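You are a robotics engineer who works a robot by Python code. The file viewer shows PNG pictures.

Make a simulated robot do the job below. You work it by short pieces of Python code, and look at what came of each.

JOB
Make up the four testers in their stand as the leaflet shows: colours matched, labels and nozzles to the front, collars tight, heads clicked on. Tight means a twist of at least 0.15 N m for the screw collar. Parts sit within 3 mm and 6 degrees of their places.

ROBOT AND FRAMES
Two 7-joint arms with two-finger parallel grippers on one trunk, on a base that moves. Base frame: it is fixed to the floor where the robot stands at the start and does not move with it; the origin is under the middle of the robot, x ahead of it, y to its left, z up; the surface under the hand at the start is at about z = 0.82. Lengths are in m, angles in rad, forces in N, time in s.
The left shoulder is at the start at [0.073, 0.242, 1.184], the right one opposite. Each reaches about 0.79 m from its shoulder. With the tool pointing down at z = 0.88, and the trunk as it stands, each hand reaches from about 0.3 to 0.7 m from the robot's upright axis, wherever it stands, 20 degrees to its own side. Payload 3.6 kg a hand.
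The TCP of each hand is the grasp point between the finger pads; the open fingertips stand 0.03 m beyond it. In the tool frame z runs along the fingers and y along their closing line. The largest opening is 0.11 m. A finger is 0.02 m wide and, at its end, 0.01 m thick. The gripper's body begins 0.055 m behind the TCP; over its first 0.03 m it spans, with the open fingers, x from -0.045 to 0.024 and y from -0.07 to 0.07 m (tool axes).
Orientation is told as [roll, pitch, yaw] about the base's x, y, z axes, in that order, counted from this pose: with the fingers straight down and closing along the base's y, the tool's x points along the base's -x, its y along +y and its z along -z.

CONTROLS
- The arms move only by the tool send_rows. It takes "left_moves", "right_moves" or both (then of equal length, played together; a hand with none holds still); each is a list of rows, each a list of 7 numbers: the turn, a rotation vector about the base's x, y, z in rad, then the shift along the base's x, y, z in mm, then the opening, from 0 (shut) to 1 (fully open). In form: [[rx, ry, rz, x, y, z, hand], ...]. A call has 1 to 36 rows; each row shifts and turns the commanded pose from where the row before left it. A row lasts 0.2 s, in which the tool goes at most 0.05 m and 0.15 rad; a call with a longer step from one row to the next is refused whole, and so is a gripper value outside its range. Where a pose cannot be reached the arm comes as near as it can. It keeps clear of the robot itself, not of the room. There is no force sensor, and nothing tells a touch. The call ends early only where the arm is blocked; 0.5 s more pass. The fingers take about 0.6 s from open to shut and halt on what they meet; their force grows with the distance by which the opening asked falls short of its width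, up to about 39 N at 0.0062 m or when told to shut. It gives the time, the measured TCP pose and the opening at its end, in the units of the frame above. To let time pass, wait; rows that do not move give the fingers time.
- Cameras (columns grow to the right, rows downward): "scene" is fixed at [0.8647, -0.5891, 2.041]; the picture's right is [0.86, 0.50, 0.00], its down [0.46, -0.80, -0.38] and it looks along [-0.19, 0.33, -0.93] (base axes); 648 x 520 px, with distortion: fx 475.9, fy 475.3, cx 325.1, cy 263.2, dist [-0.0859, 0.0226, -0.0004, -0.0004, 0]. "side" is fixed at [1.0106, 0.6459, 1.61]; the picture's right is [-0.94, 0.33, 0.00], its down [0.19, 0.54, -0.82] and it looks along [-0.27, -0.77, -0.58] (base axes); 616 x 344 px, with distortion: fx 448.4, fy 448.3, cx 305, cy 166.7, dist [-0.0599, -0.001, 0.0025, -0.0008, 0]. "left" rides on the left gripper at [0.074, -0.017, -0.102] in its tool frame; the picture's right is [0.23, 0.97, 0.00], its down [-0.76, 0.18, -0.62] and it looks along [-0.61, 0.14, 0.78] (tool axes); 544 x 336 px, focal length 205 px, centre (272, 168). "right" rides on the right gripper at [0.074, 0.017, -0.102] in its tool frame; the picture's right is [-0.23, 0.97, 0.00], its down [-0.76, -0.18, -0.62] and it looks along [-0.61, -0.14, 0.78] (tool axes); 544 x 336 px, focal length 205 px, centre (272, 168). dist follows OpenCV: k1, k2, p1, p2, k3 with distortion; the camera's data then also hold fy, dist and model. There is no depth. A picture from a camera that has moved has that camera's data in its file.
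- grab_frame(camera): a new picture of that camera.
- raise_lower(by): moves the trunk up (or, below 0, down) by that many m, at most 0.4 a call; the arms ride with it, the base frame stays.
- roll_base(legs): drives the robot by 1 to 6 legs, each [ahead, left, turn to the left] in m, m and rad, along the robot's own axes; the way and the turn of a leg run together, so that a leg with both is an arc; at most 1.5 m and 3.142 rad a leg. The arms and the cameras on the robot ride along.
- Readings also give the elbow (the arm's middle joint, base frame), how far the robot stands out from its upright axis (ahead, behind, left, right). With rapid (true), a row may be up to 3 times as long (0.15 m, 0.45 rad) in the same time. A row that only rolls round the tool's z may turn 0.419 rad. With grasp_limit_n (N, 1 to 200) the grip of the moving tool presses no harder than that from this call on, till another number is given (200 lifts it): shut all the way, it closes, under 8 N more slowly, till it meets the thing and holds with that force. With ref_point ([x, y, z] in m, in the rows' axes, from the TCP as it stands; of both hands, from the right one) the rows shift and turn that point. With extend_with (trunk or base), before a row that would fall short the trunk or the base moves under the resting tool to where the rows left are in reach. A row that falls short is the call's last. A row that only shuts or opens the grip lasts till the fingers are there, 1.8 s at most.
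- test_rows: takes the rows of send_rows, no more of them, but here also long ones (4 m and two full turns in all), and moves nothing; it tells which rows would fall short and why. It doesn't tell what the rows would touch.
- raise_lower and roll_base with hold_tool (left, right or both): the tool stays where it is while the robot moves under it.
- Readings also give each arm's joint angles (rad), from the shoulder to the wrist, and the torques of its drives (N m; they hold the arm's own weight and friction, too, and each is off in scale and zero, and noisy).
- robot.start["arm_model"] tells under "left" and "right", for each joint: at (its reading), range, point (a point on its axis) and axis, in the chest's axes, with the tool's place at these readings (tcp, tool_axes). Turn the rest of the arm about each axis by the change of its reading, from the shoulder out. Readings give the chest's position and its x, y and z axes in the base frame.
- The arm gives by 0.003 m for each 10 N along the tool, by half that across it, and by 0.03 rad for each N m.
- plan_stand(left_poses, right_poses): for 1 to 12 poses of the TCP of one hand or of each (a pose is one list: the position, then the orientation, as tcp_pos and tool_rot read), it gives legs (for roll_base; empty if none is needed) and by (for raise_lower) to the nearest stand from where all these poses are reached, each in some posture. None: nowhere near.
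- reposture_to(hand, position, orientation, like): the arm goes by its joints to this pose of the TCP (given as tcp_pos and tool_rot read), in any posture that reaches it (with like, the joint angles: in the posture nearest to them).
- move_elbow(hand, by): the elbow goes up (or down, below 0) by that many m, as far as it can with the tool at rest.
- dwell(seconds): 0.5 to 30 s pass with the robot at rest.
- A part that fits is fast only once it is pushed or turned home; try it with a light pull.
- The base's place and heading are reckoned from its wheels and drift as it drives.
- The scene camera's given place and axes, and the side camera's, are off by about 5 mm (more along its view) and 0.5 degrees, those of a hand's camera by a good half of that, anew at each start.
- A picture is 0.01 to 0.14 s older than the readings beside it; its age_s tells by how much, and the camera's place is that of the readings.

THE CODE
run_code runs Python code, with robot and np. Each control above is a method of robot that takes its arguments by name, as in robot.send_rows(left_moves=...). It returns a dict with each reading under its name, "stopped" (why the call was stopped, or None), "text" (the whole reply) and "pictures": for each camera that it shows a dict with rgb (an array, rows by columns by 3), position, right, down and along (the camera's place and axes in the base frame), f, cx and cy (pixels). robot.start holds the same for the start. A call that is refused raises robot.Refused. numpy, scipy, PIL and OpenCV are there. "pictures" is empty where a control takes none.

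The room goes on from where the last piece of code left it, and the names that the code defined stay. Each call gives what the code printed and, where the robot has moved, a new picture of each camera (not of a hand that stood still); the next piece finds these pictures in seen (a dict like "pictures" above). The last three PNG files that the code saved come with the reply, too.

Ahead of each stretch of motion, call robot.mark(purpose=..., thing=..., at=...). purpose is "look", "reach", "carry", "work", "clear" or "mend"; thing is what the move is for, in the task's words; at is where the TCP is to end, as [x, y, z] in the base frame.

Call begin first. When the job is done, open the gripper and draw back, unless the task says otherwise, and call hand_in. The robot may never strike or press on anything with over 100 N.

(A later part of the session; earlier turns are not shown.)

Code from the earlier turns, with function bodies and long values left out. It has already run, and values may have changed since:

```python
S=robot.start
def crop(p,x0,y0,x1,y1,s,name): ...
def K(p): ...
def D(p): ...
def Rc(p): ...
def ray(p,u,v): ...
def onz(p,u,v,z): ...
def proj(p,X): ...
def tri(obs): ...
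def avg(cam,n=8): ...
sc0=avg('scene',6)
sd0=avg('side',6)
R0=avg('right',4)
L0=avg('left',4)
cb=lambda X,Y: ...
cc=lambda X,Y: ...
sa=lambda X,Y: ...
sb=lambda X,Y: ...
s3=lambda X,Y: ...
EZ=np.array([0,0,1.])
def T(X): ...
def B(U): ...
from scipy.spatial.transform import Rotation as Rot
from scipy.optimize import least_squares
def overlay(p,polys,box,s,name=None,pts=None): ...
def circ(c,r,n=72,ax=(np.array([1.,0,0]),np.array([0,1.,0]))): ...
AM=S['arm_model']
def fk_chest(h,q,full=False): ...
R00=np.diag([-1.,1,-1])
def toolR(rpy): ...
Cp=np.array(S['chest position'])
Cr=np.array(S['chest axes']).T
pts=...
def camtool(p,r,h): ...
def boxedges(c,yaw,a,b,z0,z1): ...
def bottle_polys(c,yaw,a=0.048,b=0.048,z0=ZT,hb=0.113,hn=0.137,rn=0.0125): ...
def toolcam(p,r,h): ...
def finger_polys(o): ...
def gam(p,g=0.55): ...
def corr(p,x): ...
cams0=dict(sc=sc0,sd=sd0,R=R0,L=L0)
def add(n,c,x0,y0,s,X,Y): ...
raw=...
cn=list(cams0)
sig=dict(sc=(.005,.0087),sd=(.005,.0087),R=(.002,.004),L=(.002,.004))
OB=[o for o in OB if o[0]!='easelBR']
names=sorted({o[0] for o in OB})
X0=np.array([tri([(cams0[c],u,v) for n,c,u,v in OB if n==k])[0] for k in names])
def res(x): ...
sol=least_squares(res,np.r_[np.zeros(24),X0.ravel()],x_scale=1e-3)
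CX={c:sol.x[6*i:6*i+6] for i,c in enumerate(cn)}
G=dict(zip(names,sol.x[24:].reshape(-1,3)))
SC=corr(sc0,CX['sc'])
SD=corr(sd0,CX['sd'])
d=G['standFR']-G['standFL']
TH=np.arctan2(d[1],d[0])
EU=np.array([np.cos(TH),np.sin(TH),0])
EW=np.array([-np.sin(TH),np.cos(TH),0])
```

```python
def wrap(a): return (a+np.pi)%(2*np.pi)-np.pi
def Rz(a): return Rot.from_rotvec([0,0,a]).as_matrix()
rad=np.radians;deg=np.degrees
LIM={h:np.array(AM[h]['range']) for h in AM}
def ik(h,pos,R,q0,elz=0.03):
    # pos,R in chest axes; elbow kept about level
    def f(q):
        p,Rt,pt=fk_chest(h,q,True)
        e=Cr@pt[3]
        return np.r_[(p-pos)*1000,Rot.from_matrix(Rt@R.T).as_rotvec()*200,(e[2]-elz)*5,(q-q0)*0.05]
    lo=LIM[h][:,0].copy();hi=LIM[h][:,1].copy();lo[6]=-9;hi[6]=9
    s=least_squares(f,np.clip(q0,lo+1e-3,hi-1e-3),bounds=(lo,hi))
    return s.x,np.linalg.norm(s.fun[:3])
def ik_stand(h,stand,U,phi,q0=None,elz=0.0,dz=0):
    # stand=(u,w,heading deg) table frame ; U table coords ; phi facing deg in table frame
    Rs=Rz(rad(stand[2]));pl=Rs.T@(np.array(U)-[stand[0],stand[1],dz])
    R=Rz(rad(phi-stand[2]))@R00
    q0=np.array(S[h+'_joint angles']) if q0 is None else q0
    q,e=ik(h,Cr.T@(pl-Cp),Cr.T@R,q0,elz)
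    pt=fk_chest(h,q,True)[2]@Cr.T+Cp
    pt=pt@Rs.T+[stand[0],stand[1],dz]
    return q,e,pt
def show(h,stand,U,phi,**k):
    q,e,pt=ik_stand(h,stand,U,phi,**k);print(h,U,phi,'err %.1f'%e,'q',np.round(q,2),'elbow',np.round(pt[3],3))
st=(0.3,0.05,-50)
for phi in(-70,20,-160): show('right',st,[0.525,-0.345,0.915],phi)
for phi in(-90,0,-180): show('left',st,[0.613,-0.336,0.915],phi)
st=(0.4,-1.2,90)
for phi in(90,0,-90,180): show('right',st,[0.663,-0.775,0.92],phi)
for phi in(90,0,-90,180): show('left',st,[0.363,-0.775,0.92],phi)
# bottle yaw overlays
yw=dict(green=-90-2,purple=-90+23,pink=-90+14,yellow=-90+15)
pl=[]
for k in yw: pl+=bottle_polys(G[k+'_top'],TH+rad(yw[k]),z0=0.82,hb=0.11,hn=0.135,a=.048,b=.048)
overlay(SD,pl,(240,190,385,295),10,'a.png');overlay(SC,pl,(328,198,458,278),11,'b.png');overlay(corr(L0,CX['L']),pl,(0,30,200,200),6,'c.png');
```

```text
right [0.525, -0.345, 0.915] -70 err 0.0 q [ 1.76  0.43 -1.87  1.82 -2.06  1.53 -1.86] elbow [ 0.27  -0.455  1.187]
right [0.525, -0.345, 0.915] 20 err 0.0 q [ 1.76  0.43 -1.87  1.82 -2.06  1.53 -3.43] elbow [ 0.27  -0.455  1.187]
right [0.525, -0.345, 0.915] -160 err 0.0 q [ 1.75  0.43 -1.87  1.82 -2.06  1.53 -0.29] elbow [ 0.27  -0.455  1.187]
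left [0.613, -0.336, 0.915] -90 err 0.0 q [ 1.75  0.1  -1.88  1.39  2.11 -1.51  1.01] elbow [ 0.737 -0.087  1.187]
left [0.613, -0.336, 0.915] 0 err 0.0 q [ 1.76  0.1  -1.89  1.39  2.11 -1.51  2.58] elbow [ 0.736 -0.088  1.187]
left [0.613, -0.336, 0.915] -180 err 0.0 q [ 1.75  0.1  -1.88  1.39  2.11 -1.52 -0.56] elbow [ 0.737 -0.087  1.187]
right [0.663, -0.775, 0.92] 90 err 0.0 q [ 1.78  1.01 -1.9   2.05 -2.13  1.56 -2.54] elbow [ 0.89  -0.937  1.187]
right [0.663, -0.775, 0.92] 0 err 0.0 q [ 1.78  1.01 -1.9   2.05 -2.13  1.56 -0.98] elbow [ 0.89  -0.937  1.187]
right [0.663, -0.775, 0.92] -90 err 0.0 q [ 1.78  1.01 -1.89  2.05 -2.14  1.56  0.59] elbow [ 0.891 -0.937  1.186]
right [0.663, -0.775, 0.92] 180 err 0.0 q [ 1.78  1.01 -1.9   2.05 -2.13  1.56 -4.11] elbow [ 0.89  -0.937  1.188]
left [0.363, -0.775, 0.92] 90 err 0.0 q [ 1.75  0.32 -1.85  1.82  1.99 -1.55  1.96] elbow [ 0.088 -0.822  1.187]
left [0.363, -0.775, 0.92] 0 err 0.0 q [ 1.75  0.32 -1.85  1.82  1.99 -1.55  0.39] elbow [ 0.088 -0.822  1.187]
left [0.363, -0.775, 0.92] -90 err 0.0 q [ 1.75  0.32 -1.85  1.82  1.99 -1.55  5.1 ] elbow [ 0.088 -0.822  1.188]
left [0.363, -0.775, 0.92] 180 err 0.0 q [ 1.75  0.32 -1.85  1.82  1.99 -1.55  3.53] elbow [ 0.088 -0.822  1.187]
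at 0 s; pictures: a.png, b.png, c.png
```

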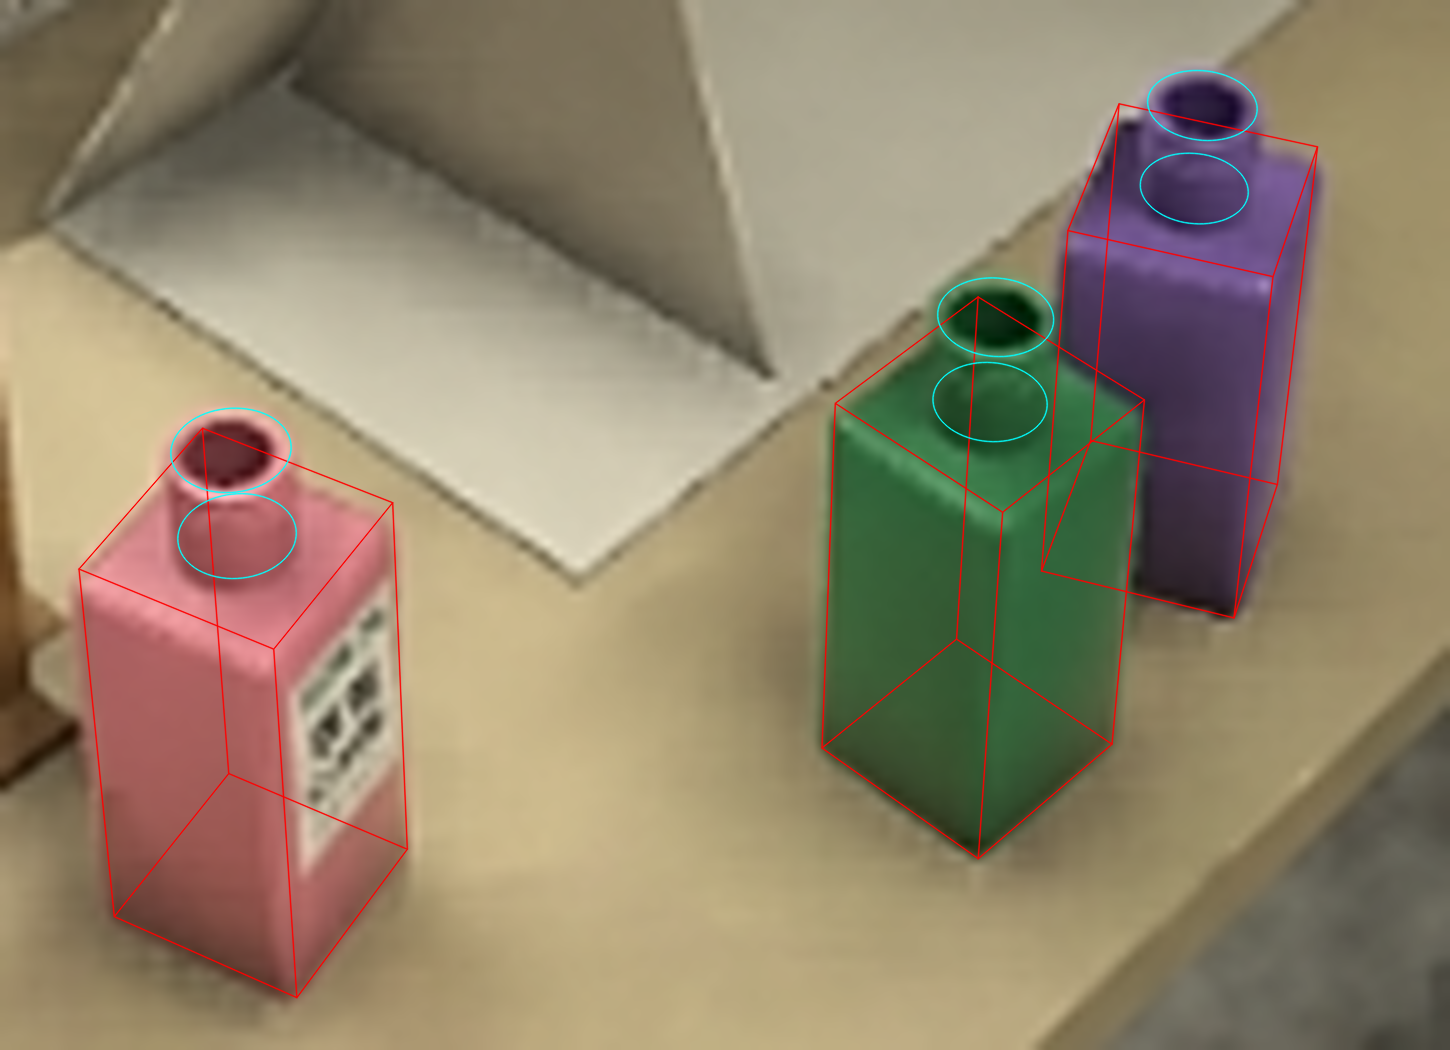

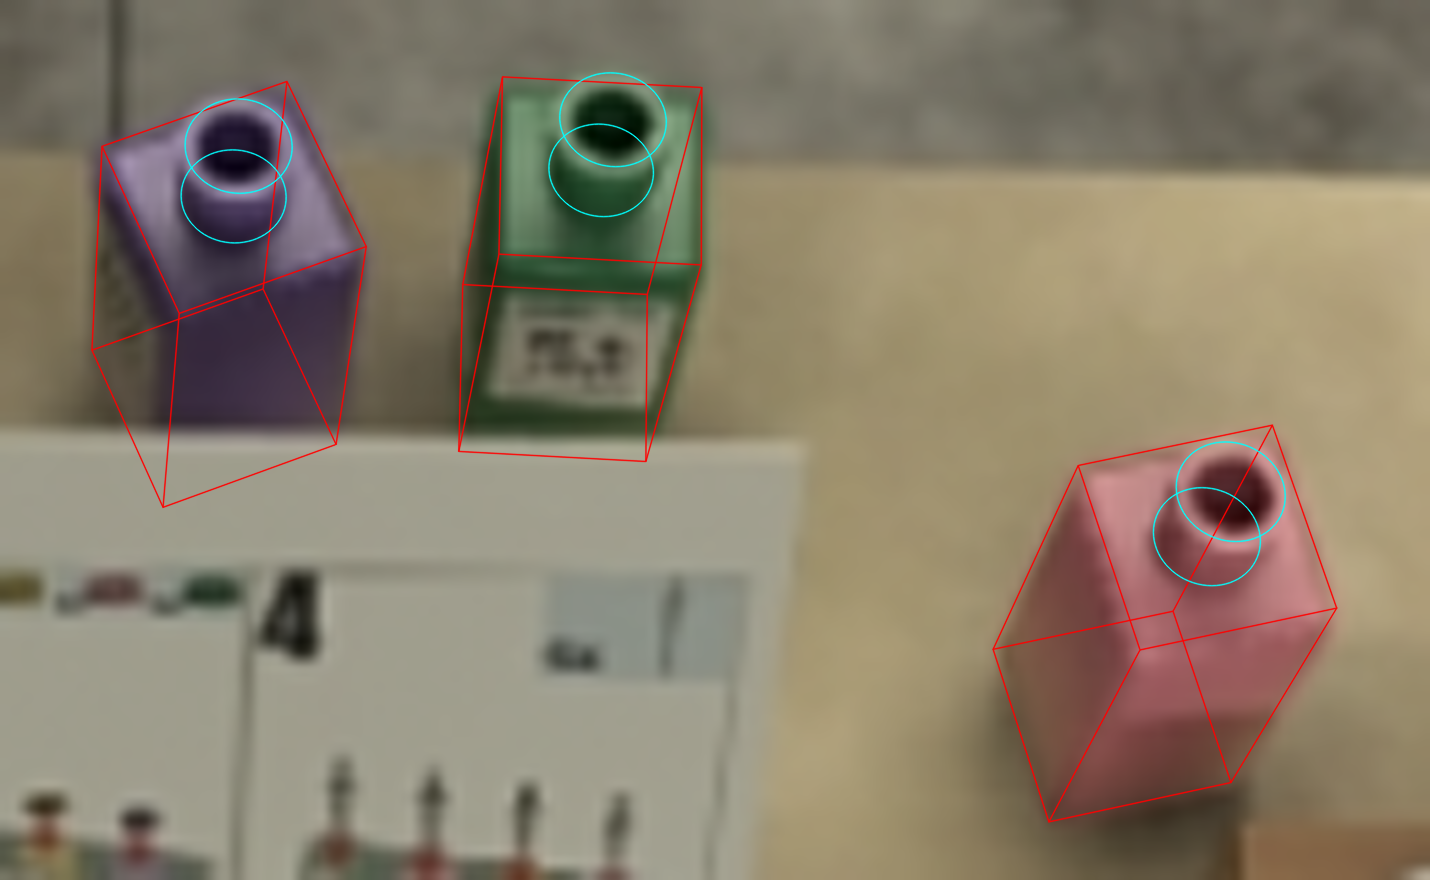

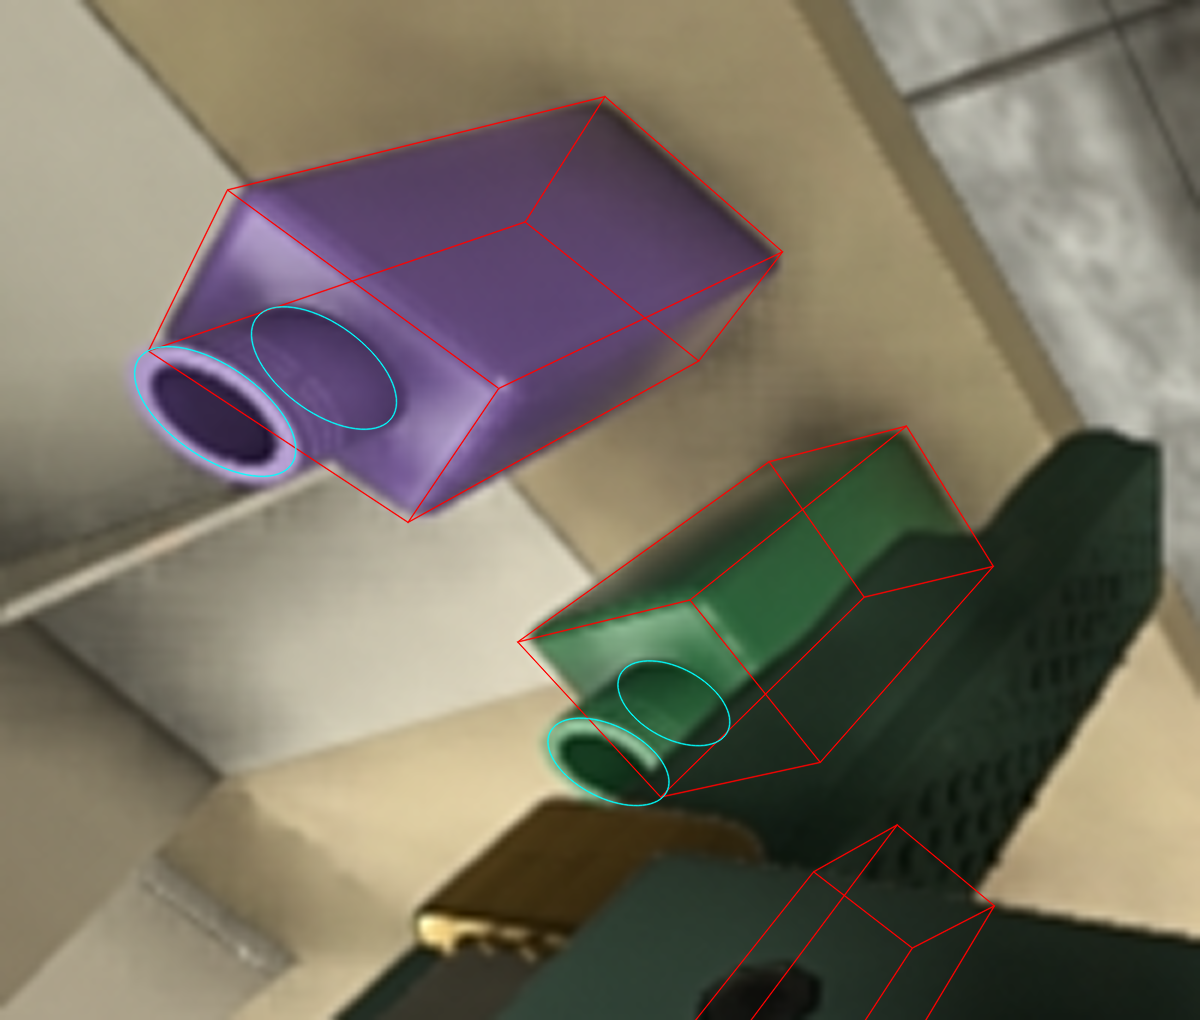

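```python
ST=dict(r=S); LOG=[]
OPEN=dict(left=1.0,right=1.0)
def upd(r,tag=''):
    ST['r']=r; LOG.append((tag,{k:v for k,v in r.items() if k!='text'}))
    if r.get('stopped'): print('STOPPED:',r['stopped'])
    return r
def cur(h,r=None):
    r=r or ST['r']; return np.array(r[h+'_tcp_pos'],float),toolR(r[h+'_tool_rot'])
def Rphi(phi): return Rz(TH+rad(phi))@R00
def phiof(R): 
    f=-R[:,0]; return deg(wrap(np.arctan2(f[1],f[0])-TH))
def stand_now():
    x,y,a=ST['r']['robot x, y, heading'];U=T([x,y,0]);return U[0],U[1],deg(wrap(a-TH))
def report(h):
    r=ST['r'];p,R=cur(h)
    print(h,'t=%.1f'%r['time'],'T',T(p),'phi %.2f'%phiof(R),'tilt',np.round(deg(T(R[:,2])[:2]),2),'open',r[h+'_opening'],'q',r[h+'_joint angles'],'tau',r[h+'_joint torques'],'elbowT',np.round(T(r[h+'_elbow']),3))
def leg(a,b):
    # constant-twist leg from stand a to stand b (table frame, deg)
    th=rad(b[2]-a[2]);d=Rz(-rad(a[2]))[:2,:2]@(np.array(b[:2])-a[:2])
    V=np.eye(2) if abs(th)<1e-6 else np.array([[np.sin(th),-(1-np.cos(th))],[1-np.cos(th),np.sin(th)]])/th
    v=np.linalg.solve(V,d);return [float(v[0]),float(v[1]),float(th)]
st=(0.38,0.10,-62)
show('right',st,[0.525,-0.345,0.915],-157);show('left',st,[0.613,-0.336,0.915],-93)
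lg=leg(stand_now(),st);print(stand_now(),lg)
robot.mark(purpose='reach',thing='purple and green bottles',at=[float(x) for x in G['purple_top']+[0,0,0.09]])
r=upd(robot.roll_base(legs=[lg]),'drive1');print(r['text']);print(stand_now());report('left');report('right')
```

```text
right [0.525, -0.345, 0.915] -157 err 0.0 q [ 1.75  0.42 -1.87  1.76 -2.04  1.53 -0.59] elbow [ 0.25  -0.387  1.187]
left [0.613, -0.336, 0.915] -93 err 0.0 q [ 1.75  0.14 -1.88  1.43  2.09 -1.51  1.17] elbow [ 0.787 -0.12   1.187]
(np.float64(-0.0006785419986028014), np.float64(-0.00019894912950831403), np.float64(-28.658815030964373)) [0.19916909542431932, 0.34602794046001684, -0.5819134542261153]
time: 3.4
left_tcp_pos: [0.8656, 0.1382, 1.084]
left_tool_rot: [-0.001, 0.001, -0.584]
left_opening: 0.1097
left_joint angles: [1.831, 0.618, -1.454, 1.435, 2.414, -2.199, 1.606]
left_joint torques: [10.4, -1.55, 7.9, -0.43, -0.18, 0.2, -0.06]
left_elbow: [0.7958, 0.4156, 1.2181]
right_tcp_pos: [0.5577, -0.0796, 1.0513]
right_tool_rot: [-0.002, 0.003, -0.585]
right_opening: 0.1099
right_joint angles: [1.848, 0.686, -1.529, 2.044, -2.087, 2.004, -2.44]
right_joint torques: [12.94, -0.38, 6.26, -1.08, 0.08, -0.07, -0.09]
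right_elbow: [0.3309, -0.26, 1.2173]
trunk travel left (down, up): [-0.3, 0.463]
robot x, y, heading: [0.2881, 0.272, -0.582]
stands out: [0.608, 0.276, 0.468, 0.479]
chest position: [0.3327, 0.2399, 1.187]
chest axes: [[0.8244, -0.5464, -0.1478], [0.5526, 0.8334, 0.0007], [0.1228, -0.0822, 0.989]]
(np.float64(0.38325445440251293), np.float64(0.10050688126010157), np.float64(-62.004958707578275))
left t=3.4 T [ 0.8258 -0.2939  1.084 ] phi -62.12 tilt [-0.08  0.02] open 0.1097 q [1.831, 0.618, -1.454, 1.435, 2.414, -2.199, 1.606] tau [10.4, -1.55, 7.9, -0.43, -0.18, 0.2, -0.06] elbowT [ 0.898 -0.017  1.218]
right t=3.4 T [ 0.4512 -0.3373  1.0513] phi -62.18 tilt [-0.18  0.1 ] open 0.1099 q [1.848, 0.686, -1.529, 2.044, -2.087, 2.004, -2.44] tau [12.94, -0.38, 6.26, -1.08, 0.08, -0.07, -0.09] elbowT [ 0.166 -0.387  1.217]
at 3 s; pictures: scene, right, left, side
```

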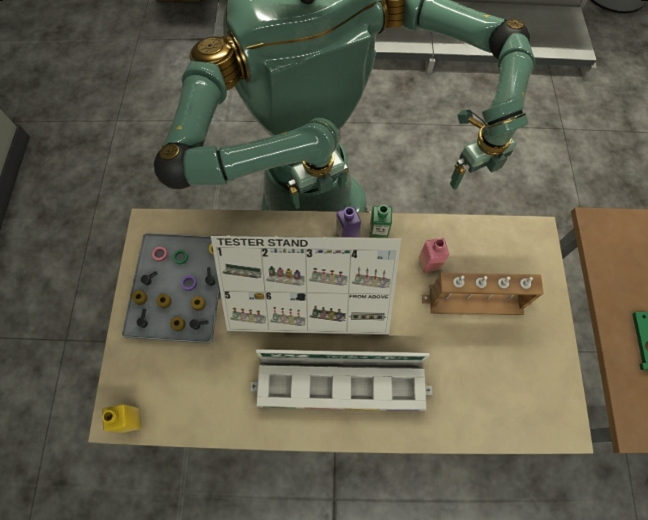

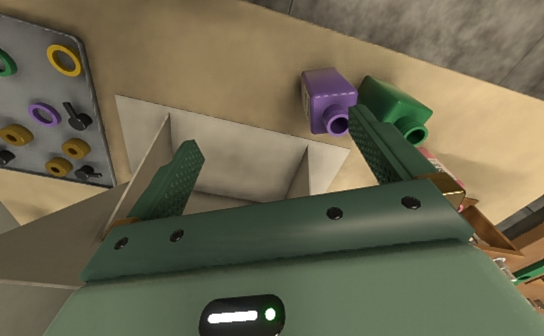

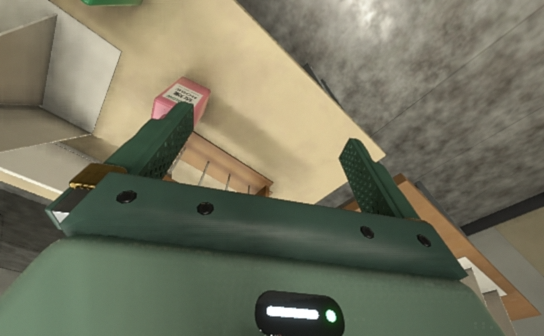

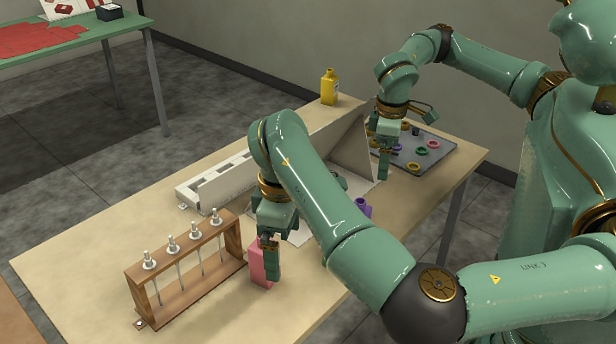

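```python
R1=avg('right',4);L1=avg('left',4);r1=ST['r']
for h,p in(('left',L1),('right',R1),('left',seen['left']),('right',seen['right'])): print(h,*camtool(p,r1,h))
yw=dict(green=-90-3,purple=-90+23,pink=-90+14,yellow=-90+15)
def bpl(k,c=None,yaw=None): return bottle_polys(G[k+'_top'] if c is None else c,TH+rad(yw[k] if yaw is None else yaw),z0=0.82,hb=0.108,hn=0.135,a=.05,b=.05,rn=.013)
pl=sum([bpl(k) for k in yw],[])
pl+=[(circ(G[k],.0185),(255,0,0)) for k in G if k.startswith('ring')]+[(circ(G[k],.007),(255,0,0)) for k in G if k.startswith('collar')]
overlay(R1,pl,(285,55,445,160),9,'a.png');overlay(R1,pl,(0,30,160,200),7,'b.png');overlay(L1,pl,(70,0,290,140),6,'c.png');
```

```text
left [ 0.0727 -0.0174 -0.1025] [[ 0.2274  0.9737 -0.0005]
 [-0.7609  0.1773 -0.6242]
 [-0.6078  0.1423  0.7813]]
right [ 0.0721  0.0165 -0.1031] [[-0.2277  0.9737 -0.0033]
 [-0.7609 -0.1801 -0.6234]
 [-0.6076 -0.1395  0.7819]]
left [ 0.0727 -0.0174 -0.1025] [[ 0.2274  0.9737 -0.0005]
 [-0.7609  0.1773 -0.6242]
 [-0.6078  0.1423  0.7813]]
right [ 0.0721  0.0165 -0.1031] [[-0.2277  0.9737 -0.0033]
 [-0.7609 -0.1801 -0.6234]
 [-0.6076 -0.1395  0.7819]]
at 3 s; pictures: a.png, b.png, c.png
```

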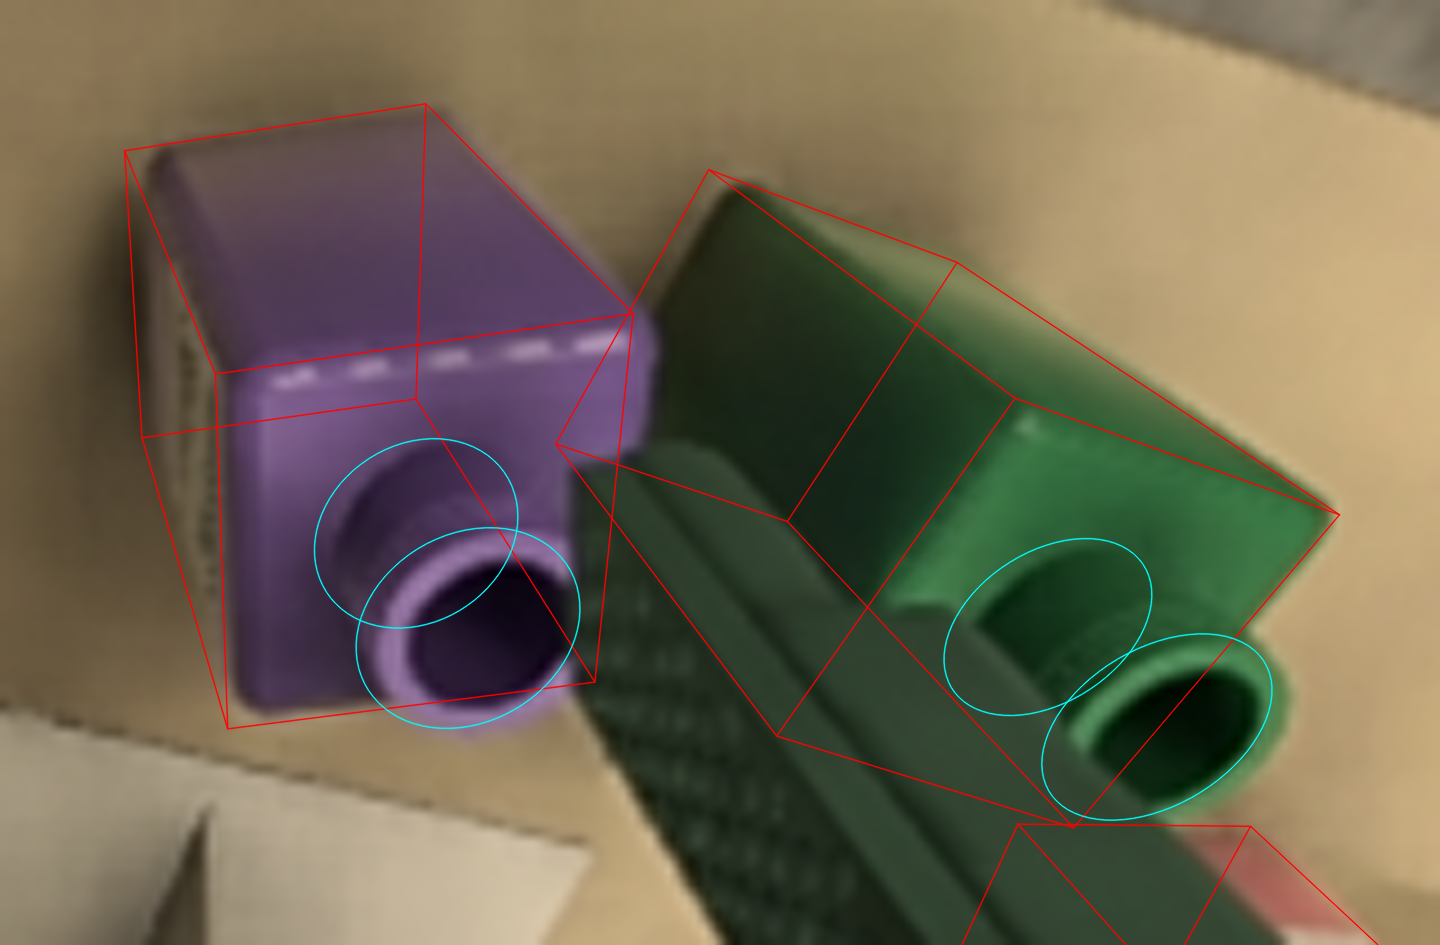

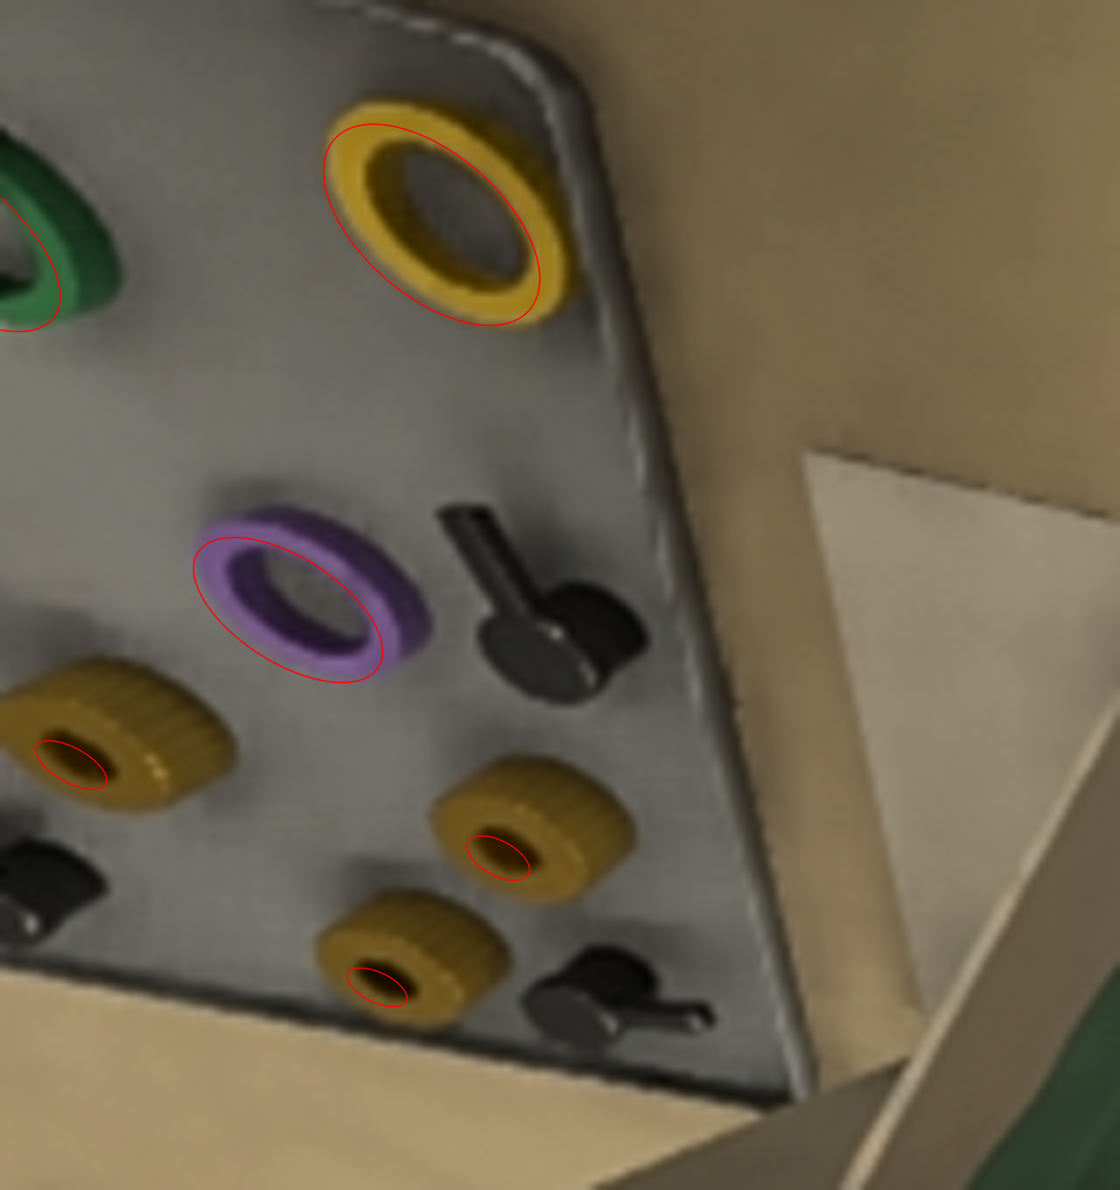

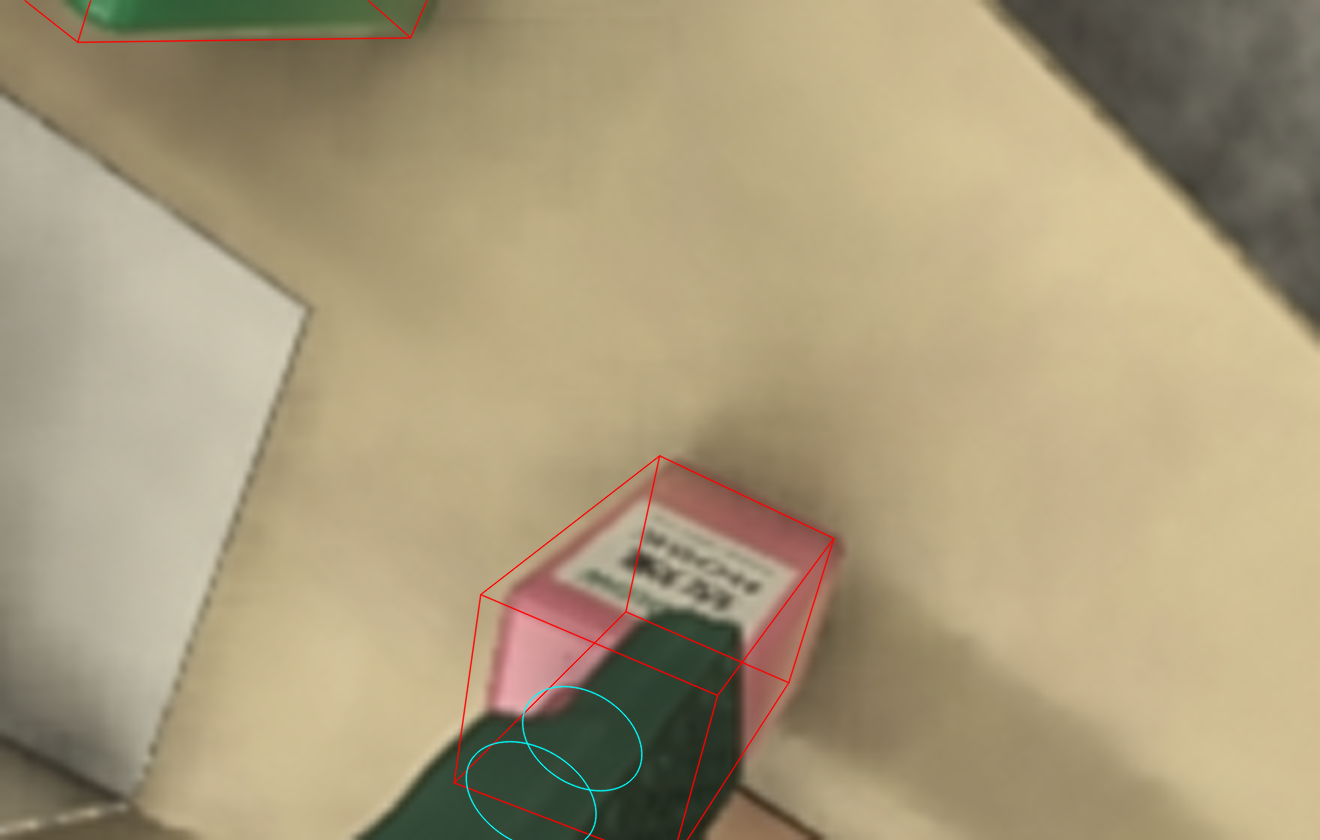

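```python
print(S['pictures']['left']['position']-[-.0005,-.0005,0], Rz(0.582)@(L1['position']-[0.2881,0.272,0]))
print(S['pictures']['right']['position']-[-.0005,-.0005,0], Rz(0.582)@(R1['position']-[0.2881,0.272,0]))
CMD={}
def sync(h,r=None):
    p,R=cur(h,r);CMD[h]=dict(U=T(p),phi=phiof(R),tilt=Rot.from_matrix(R@Rphi(phiof(R)).T).as_rotvec(),o=OPEN[h])
def cmdR(c): return Rot.from_rotvec(c['tilt']).as_matrix()@Rphi(c['phi'])
def W(U=None,phi=None,o=None,v=0.045,blend=0.03,tilt=None,hold=0,w=0.14,d=None): return dict(U=U,phi=phi,o=o,v=v,blend=blend,tilt=tilt,hold=hold,w=w,d=d)
def vec(c): return np.r_[c['U'],rad(c['phi']),c['tilt'],c['o']]
def unvec(x): return dict(U=x[:3].copy(),phi=deg(x[3]),tilt=x[4:7].copy(),o=float(x[7]))
def plan(h,wps,start=None,ramp=1.5):
    """list of state vectors (one per row); o in m of opening given as waypoint o (m) """
    x=vec(start or CMD[h]);out=[];run=[x];meta=[]
    def flush():
        nonlocal run,meta
        if len(run)<2: return
        def dur(a,b,m):
            return max(np.linalg.norm(b[:3]-a[:3])/m['v'],np.linalg.norm(np.r_[b[3]-a[3],b[4:7]-a[4:7]])/m['w'],abs(b[7]-a[7])/0.34,1e-9)
        dense=[run[0]];ms=[]
        for i in range(1,len(run)):
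            m=meta[i-1]
            if i<len(run)-1 and m['blend']>0:
                la=np.linalg.norm(run[i][:3]-run[i-1][:3]);lb=np.linalg.norm(run[i+1][:3]-run[i][:3])
                fa=min(.5,m['blend']/max(la,1e-6));fb=min(.5,m['blend']/max(lb,1e-6))
                a=run[i]+(run[i-1]-run[i])*fa;b=run[i]+(run[i+1]-run[i])*fb
                dense.append(a);ms.append(m)
                for t in np.linspace(0,1,13)[1:]:
                    dense.append((1-t)**2*a+2*t*(1-t)*run[i]+t*t*b);ms.append(m if t<=.5 else meta[i])
            else: dense.append(run[i]);ms.append(m)
        dense=np.array(dense);s=np.r_[0,np.cumsum([dur(dense[i],dense[i+1],ms[i]) for i in range(len(ms))])]
        L=s[-1];rp=min(ramp,L);N=max(1,int(np.ceil(L+rp-1e-6)));Tt=L+rp
        for k in range(1,N+1):
            t=k*Tt/N
            u=t*t/(2*rp) if t<rp else (t-rp/2 if t<Tt-rp else L-(Tt-t)**2/(2*rp))
            out.append(np.array([np.interp(u,s,dense[:,j]) for j in range(8)]))
        run=[run[-1]];meta=[]
    for w in wps:
        y=run[-1].copy()
        if w['U'] is not None: y[:3]=w['U']
        if w['d'] is not None: y[:3]+=w['d']
        if w['phi'] is not None: y[3]=rad(w['phi'])
        if w['tilt'] is not None: y[4:7]=w['tilt']
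        if w['o'] is not None: y[7]=np.clip(w['o']/0.11,0,1)
        if np.allclose(y[:7],run[-1][:7],atol=1e-9):
            flush();out.extend([y]*(max(1,w['hold'])));run=[y]
        else:
            run.append(y);meta.append(w)
            if w['hold'] or w['blend']<0:
                flush();out.extend([y]*w['hold'])
    flush();return out
def torows(h,xs):
    rows=[];prev=CMD[h]
    for x in xs:
        c=unvec(x);rv=Rot.from_matrix(cmdR(c)@cmdR(prev).T).as_rotvec()
        rows.append([float(a) for a in np.r_[rv,B(c['U']-prev['U'])*1000,c['o']]]);prev=c
    return rows
def go(left=None,right=None,test=False,tag='',delay={},**kw):
    xs={h:(plan(h,w) if isinstance(w[0],dict) else list(w)) for h,w in(('left',left),('right',right)) if w}
    for h in xs: xs[h]=[vec(CMD[h])]*delay.get(h,0)+xs[h]
    n=max(len(v) for v in xs.values())
    for h in xs: xs[h]+=[xs[h][-1]]*(n-len(xs[h]))
    if test:
        k=int(np.ceil(n/36));idx=sorted(set(list(range(k-1,n,k))+[n-1]))[-36:]
        t=robot.test_rows(**{h+'_moves':torows(h,[xs[h][i] for i in idx]) for h in xs});print(n,'rows;',t['text']);return t
    nch=int(np.ceil(n/36));step=int(np.ceil(n/nch))
    for i in range(0,n,step):
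        r=robot.send_rows(**{h+'_moves':torows(h,xs[h][i:i+step]) for h in xs},**kw)
        for h in xs: CMD[h]=unvec(xs[h][i:i+step][-1]);OPEN[h]=CMD[h]['o']
        upd(r,tag);LOG[-1][1]['cmd']={h:dict(CMD[h]) for h in CMD}
        if r['stopped']: print(r['text']);break
    for h in xs:
        report(h);print('   meas-cmd mm',np.round((T(cur(h)[0])-CMD[h]['U'])*1000,1),'rot deg',np.round(deg(T(Rot.from_matrix(cur(h)[1]@cmdR(CMD[h]).T).as_rotvec())),2))
    return r
def mark(purpose,thing,U): robot.mark(purpose=purpose,thing=thing,at=[round(float(a),4) for a in B(U)])
for h in('left','right'):
    sync(h);CMD[h]['tilt']=np.zeros(3);CMD[h]['phi']=-62.0
# purple as the right camera sees it
Xp=T(onz(R1,285+487/9,55+638/9,0.955));Xg=T(onz(R1,285+1176/9,55+733/9,0.955));print(Xp,Xg)
wp=[W([Xp[0],Xp[1],1.0],-157,0.08)]
go(right=wp+[W(d=[0,0,-.088])],test=True)
```

```text
[0.4825 0.1928 1.1874] [0.4833 0.1885 1.1866]
[ 0.3444 -0.1248  1.1532] [ 0.3468 -0.1286  1.1546]
[ 0.5275 -0.3455  0.955 ] [ 0.6154 -0.3358  0.955 ]
15 rows; every row is in reach
at 3 s; pictures: scene, side
```

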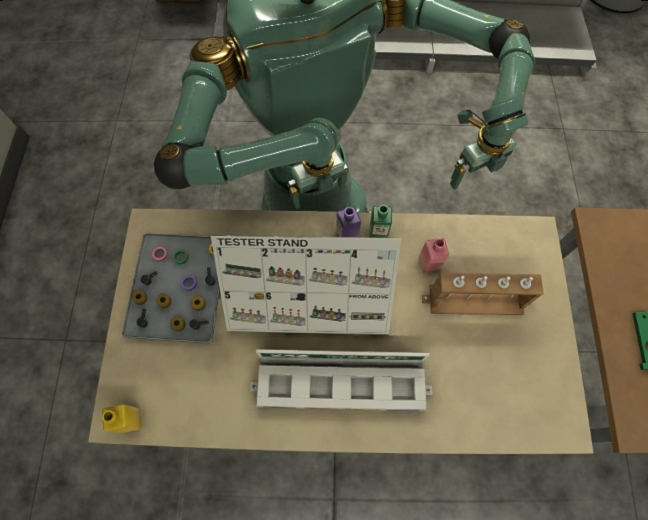

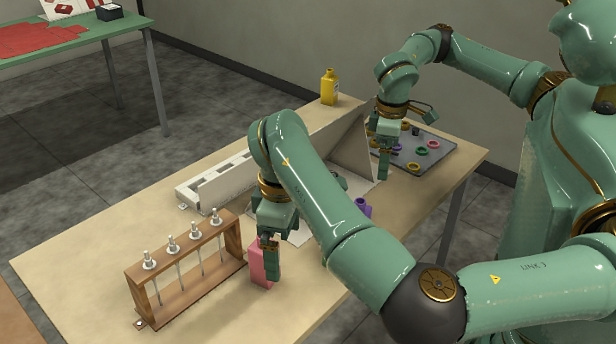

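```python
PIC=[]
def snap(h,n=4,tag=''):
    p=avg(h,n);e=dict(h=h,p=p,r={k:v for k,v in ST['r'].items() if k not in('text','pictures')},cmd=dict(CMD[h]),tag=tag,stand=STAND[0]);PIC.append(e);return p
STAND=[1]
mark('reach','purple bottle',[Xp[0],Xp[1],0.912])
go(right=wp,tag='hover purple')
R2=snap('right',tag='hover purple');print(*camtool(R2,ST['r'],'right'))
pl=bpl('purple',B(Xp))+bpl('green',B(Xg))
overlay(R2,pl,(150,0,400,230),5.5,'a.png');
```

```text
right t=7.1 T [ 0.5276 -0.3432  0.9999] phi -157.52 tilt [0.16 0.07] open 0.0801 q [1.573, 0.443, -1.37, 1.81, -2.414, 2.149, -0.88] tau [14.78, -0.03, 6.84, 0.7, -0.01, -0.09, -0.03] elbowT [ 0.244 -0.386  1.147]
   meas-cmd mm [ 0.   2.3 -0.1] rot deg [ 0.07 -0.16 -0.52]
[ 0.0723  0.0175 -0.1028] [[-0.2277  0.9736  0.0005]
 [-0.7615 -0.1778 -0.6233]
 [-0.6067 -0.1423  0.782 ]]
at 7 s; pictures: scene, right, side, a.png
```

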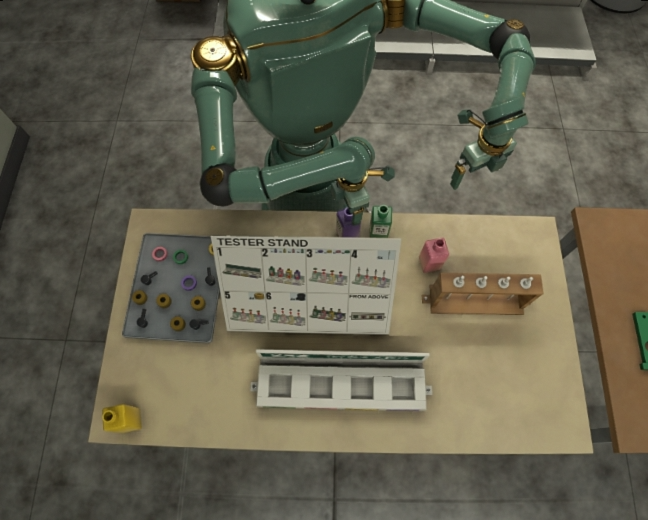

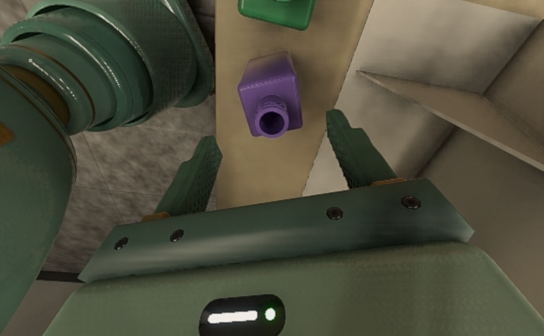

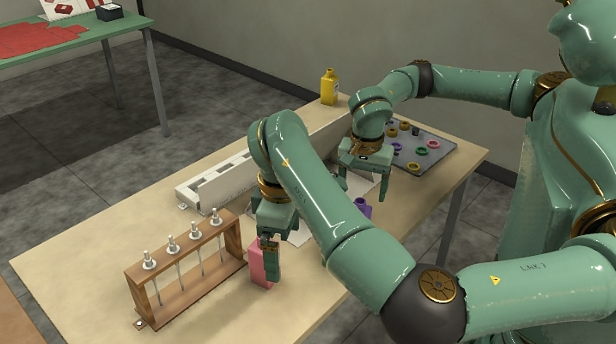

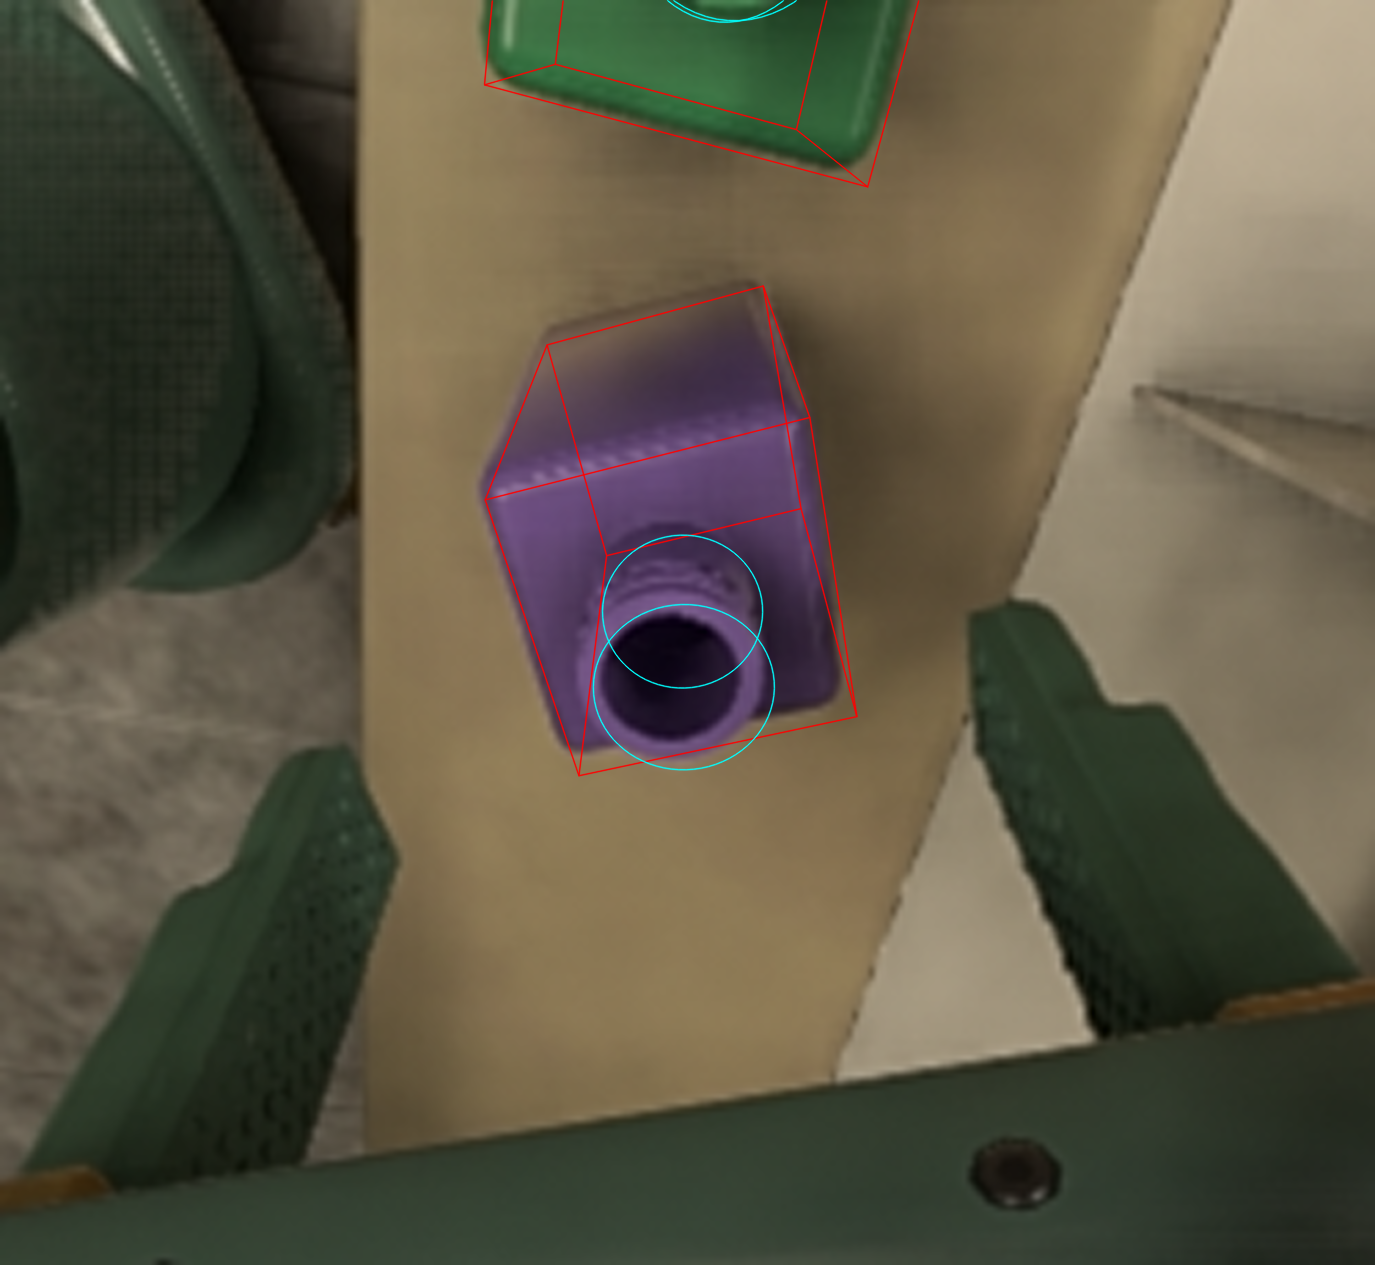

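```python
def nomcam(h):
    s=1 if h=='right' else -1
    Rm=np.array([[-0.2272*s,0.9738,0],[-0.7615,-0.1777*s,-0.6233],[-0.607,-0.1416*s,0.782]])
    Rm=Rot.from_matrix(Rm).as_matrix()
    return np.array([0.0735,0.0172*s,-0.1027]),Rm
MOUNT={h:nomcam(h) for h in('left','right')}
def tcam(p,h):
    q=dict(p);q['position']=MOUNT[h][0];q['right'],q['down'],q['along']=MOUNT[h][1];return q
c=tcam(R2,'right');x=onz(c,150+671/5.5,677/5.5,1.0-0.955);print('neck in tool',x)
dU=T(cmdR(CMD['right'])@[x[0],x[1],0]);print(dU)
Ug=CMD['right']['U']+dU;Ug[2]=0.912
mark('reach','purple bottle',Ug)
go(right=[W(Ug,v=0.03,blend=-1),W(o=0.0)],tag='grip purple',grasp_limit_n=30)
R3=snap('right',tag='grip purple')
```

```text
neck in tool [0.0027 0.0007 0.045 ]
[0.0028 0.0004 0.    ]
right t=9.7 T [ 0.5321 -0.3429  0.9118] phi -157.40 tilt [0.17 0.19] open 0.0516 q [1.408, 0.428, -1.44, 1.752, -2.494, 1.974, -0.829] tau [14.98, -0.8, 6.47, 1.51, 0.1, -0.03, -0.09] elbowT [ 0.245 -0.376  1.097]
   meas-cmd mm [ 1.8  2.1 -0.2] rot deg [ 0.19 -0.17 -0.4 ]
at 10 s; pictures: scene, right, side
```

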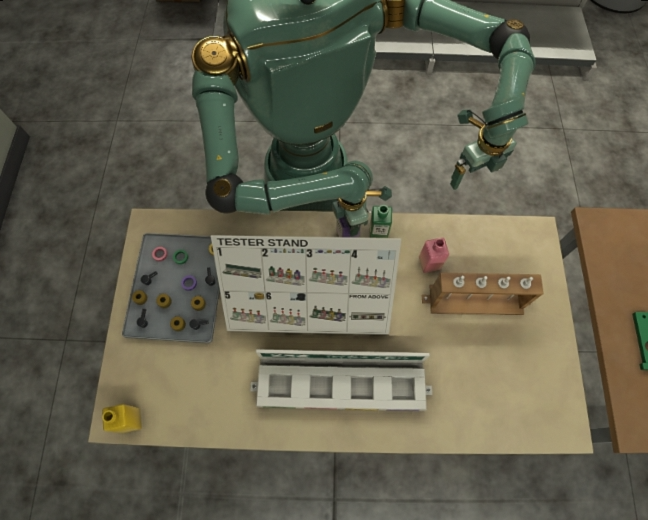

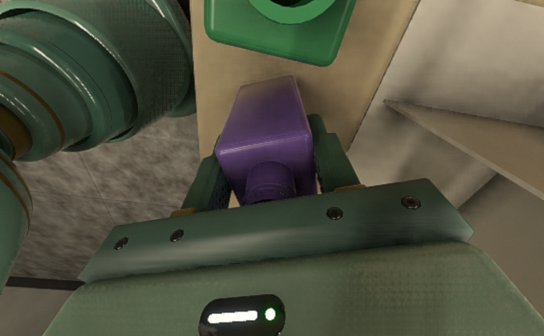

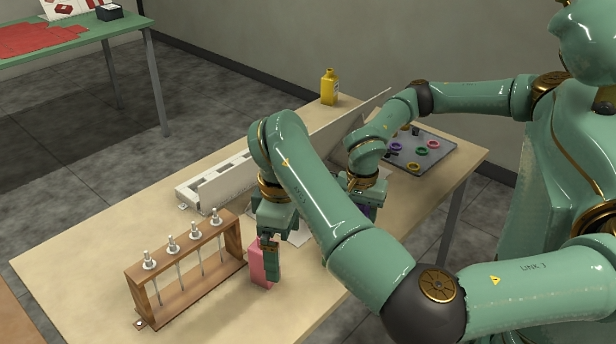

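```python
def rel(x,y,z,st=None):
    st=st or stand_now();return np.array([st[0],st[1],0])+Rz(rad(st[2]))@[x,y,z]
Uc=rel(0.38,-0.17,1.03)
wr=[W(d=[0,0,0.075],blend=0.04),W(Uc,-242)]
wl=[W([Xg[0],Xg[1],1.0],-93,0.08)]
t=go(left=wl,right=wr,test=True,delay=dict(left=8))
if 'every row' in t['text']:
    mark('carry','purple bottle',Uc)
    go(left=wl,right=wr,delay=dict(left=8),tag='lift purple, hover green')
    L2=snap('left',tag='hover green');R4=snap('right',tag='carry purple')
    overlay(L2,bpl('green',B(Xg)),(150,0,400,230),5.5,'a.png');crop(R4,170,40,390,230,6,'b.png')
```

```text
15 rows; every row is in reach
left t=13.6 T [ 0.6183 -0.3349  0.9983] phi -93.29 tilt [-0.11  0.12] open 0.0799 q [1.63, 0.192, -1.436, 1.487, 2.173, -2.068, 1.44] tau [10.66, -2.18, 8.04, 0.9, -0.14, 0.19, -0.05] elbowT [ 0.804 -0.114  1.16 ]
   meas-cmd mm [ 3.   0.9 -1.7] rot deg [ 0.12  0.11 -0.29]
right t=13.6 T [ 0.4124 -0.3138  1.0315] phi 117.67 tilt [-0.05 -0.15] open 0.0514 q [1.496, 0.759, -1.185, 2.232, -2.435, 2.353, 0.567] tau [12.47, 0.43, 5.75, -0.01, 0.05, -0.05, -0.06] elbowT [ 0.144 -0.383  1.142]
   meas-cmd mm [1.1 1.  1.5] rot deg [-0.15  0.05 -0.33]
at 14 s; pictures: scene, right, left, side, a.png, b.png
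```

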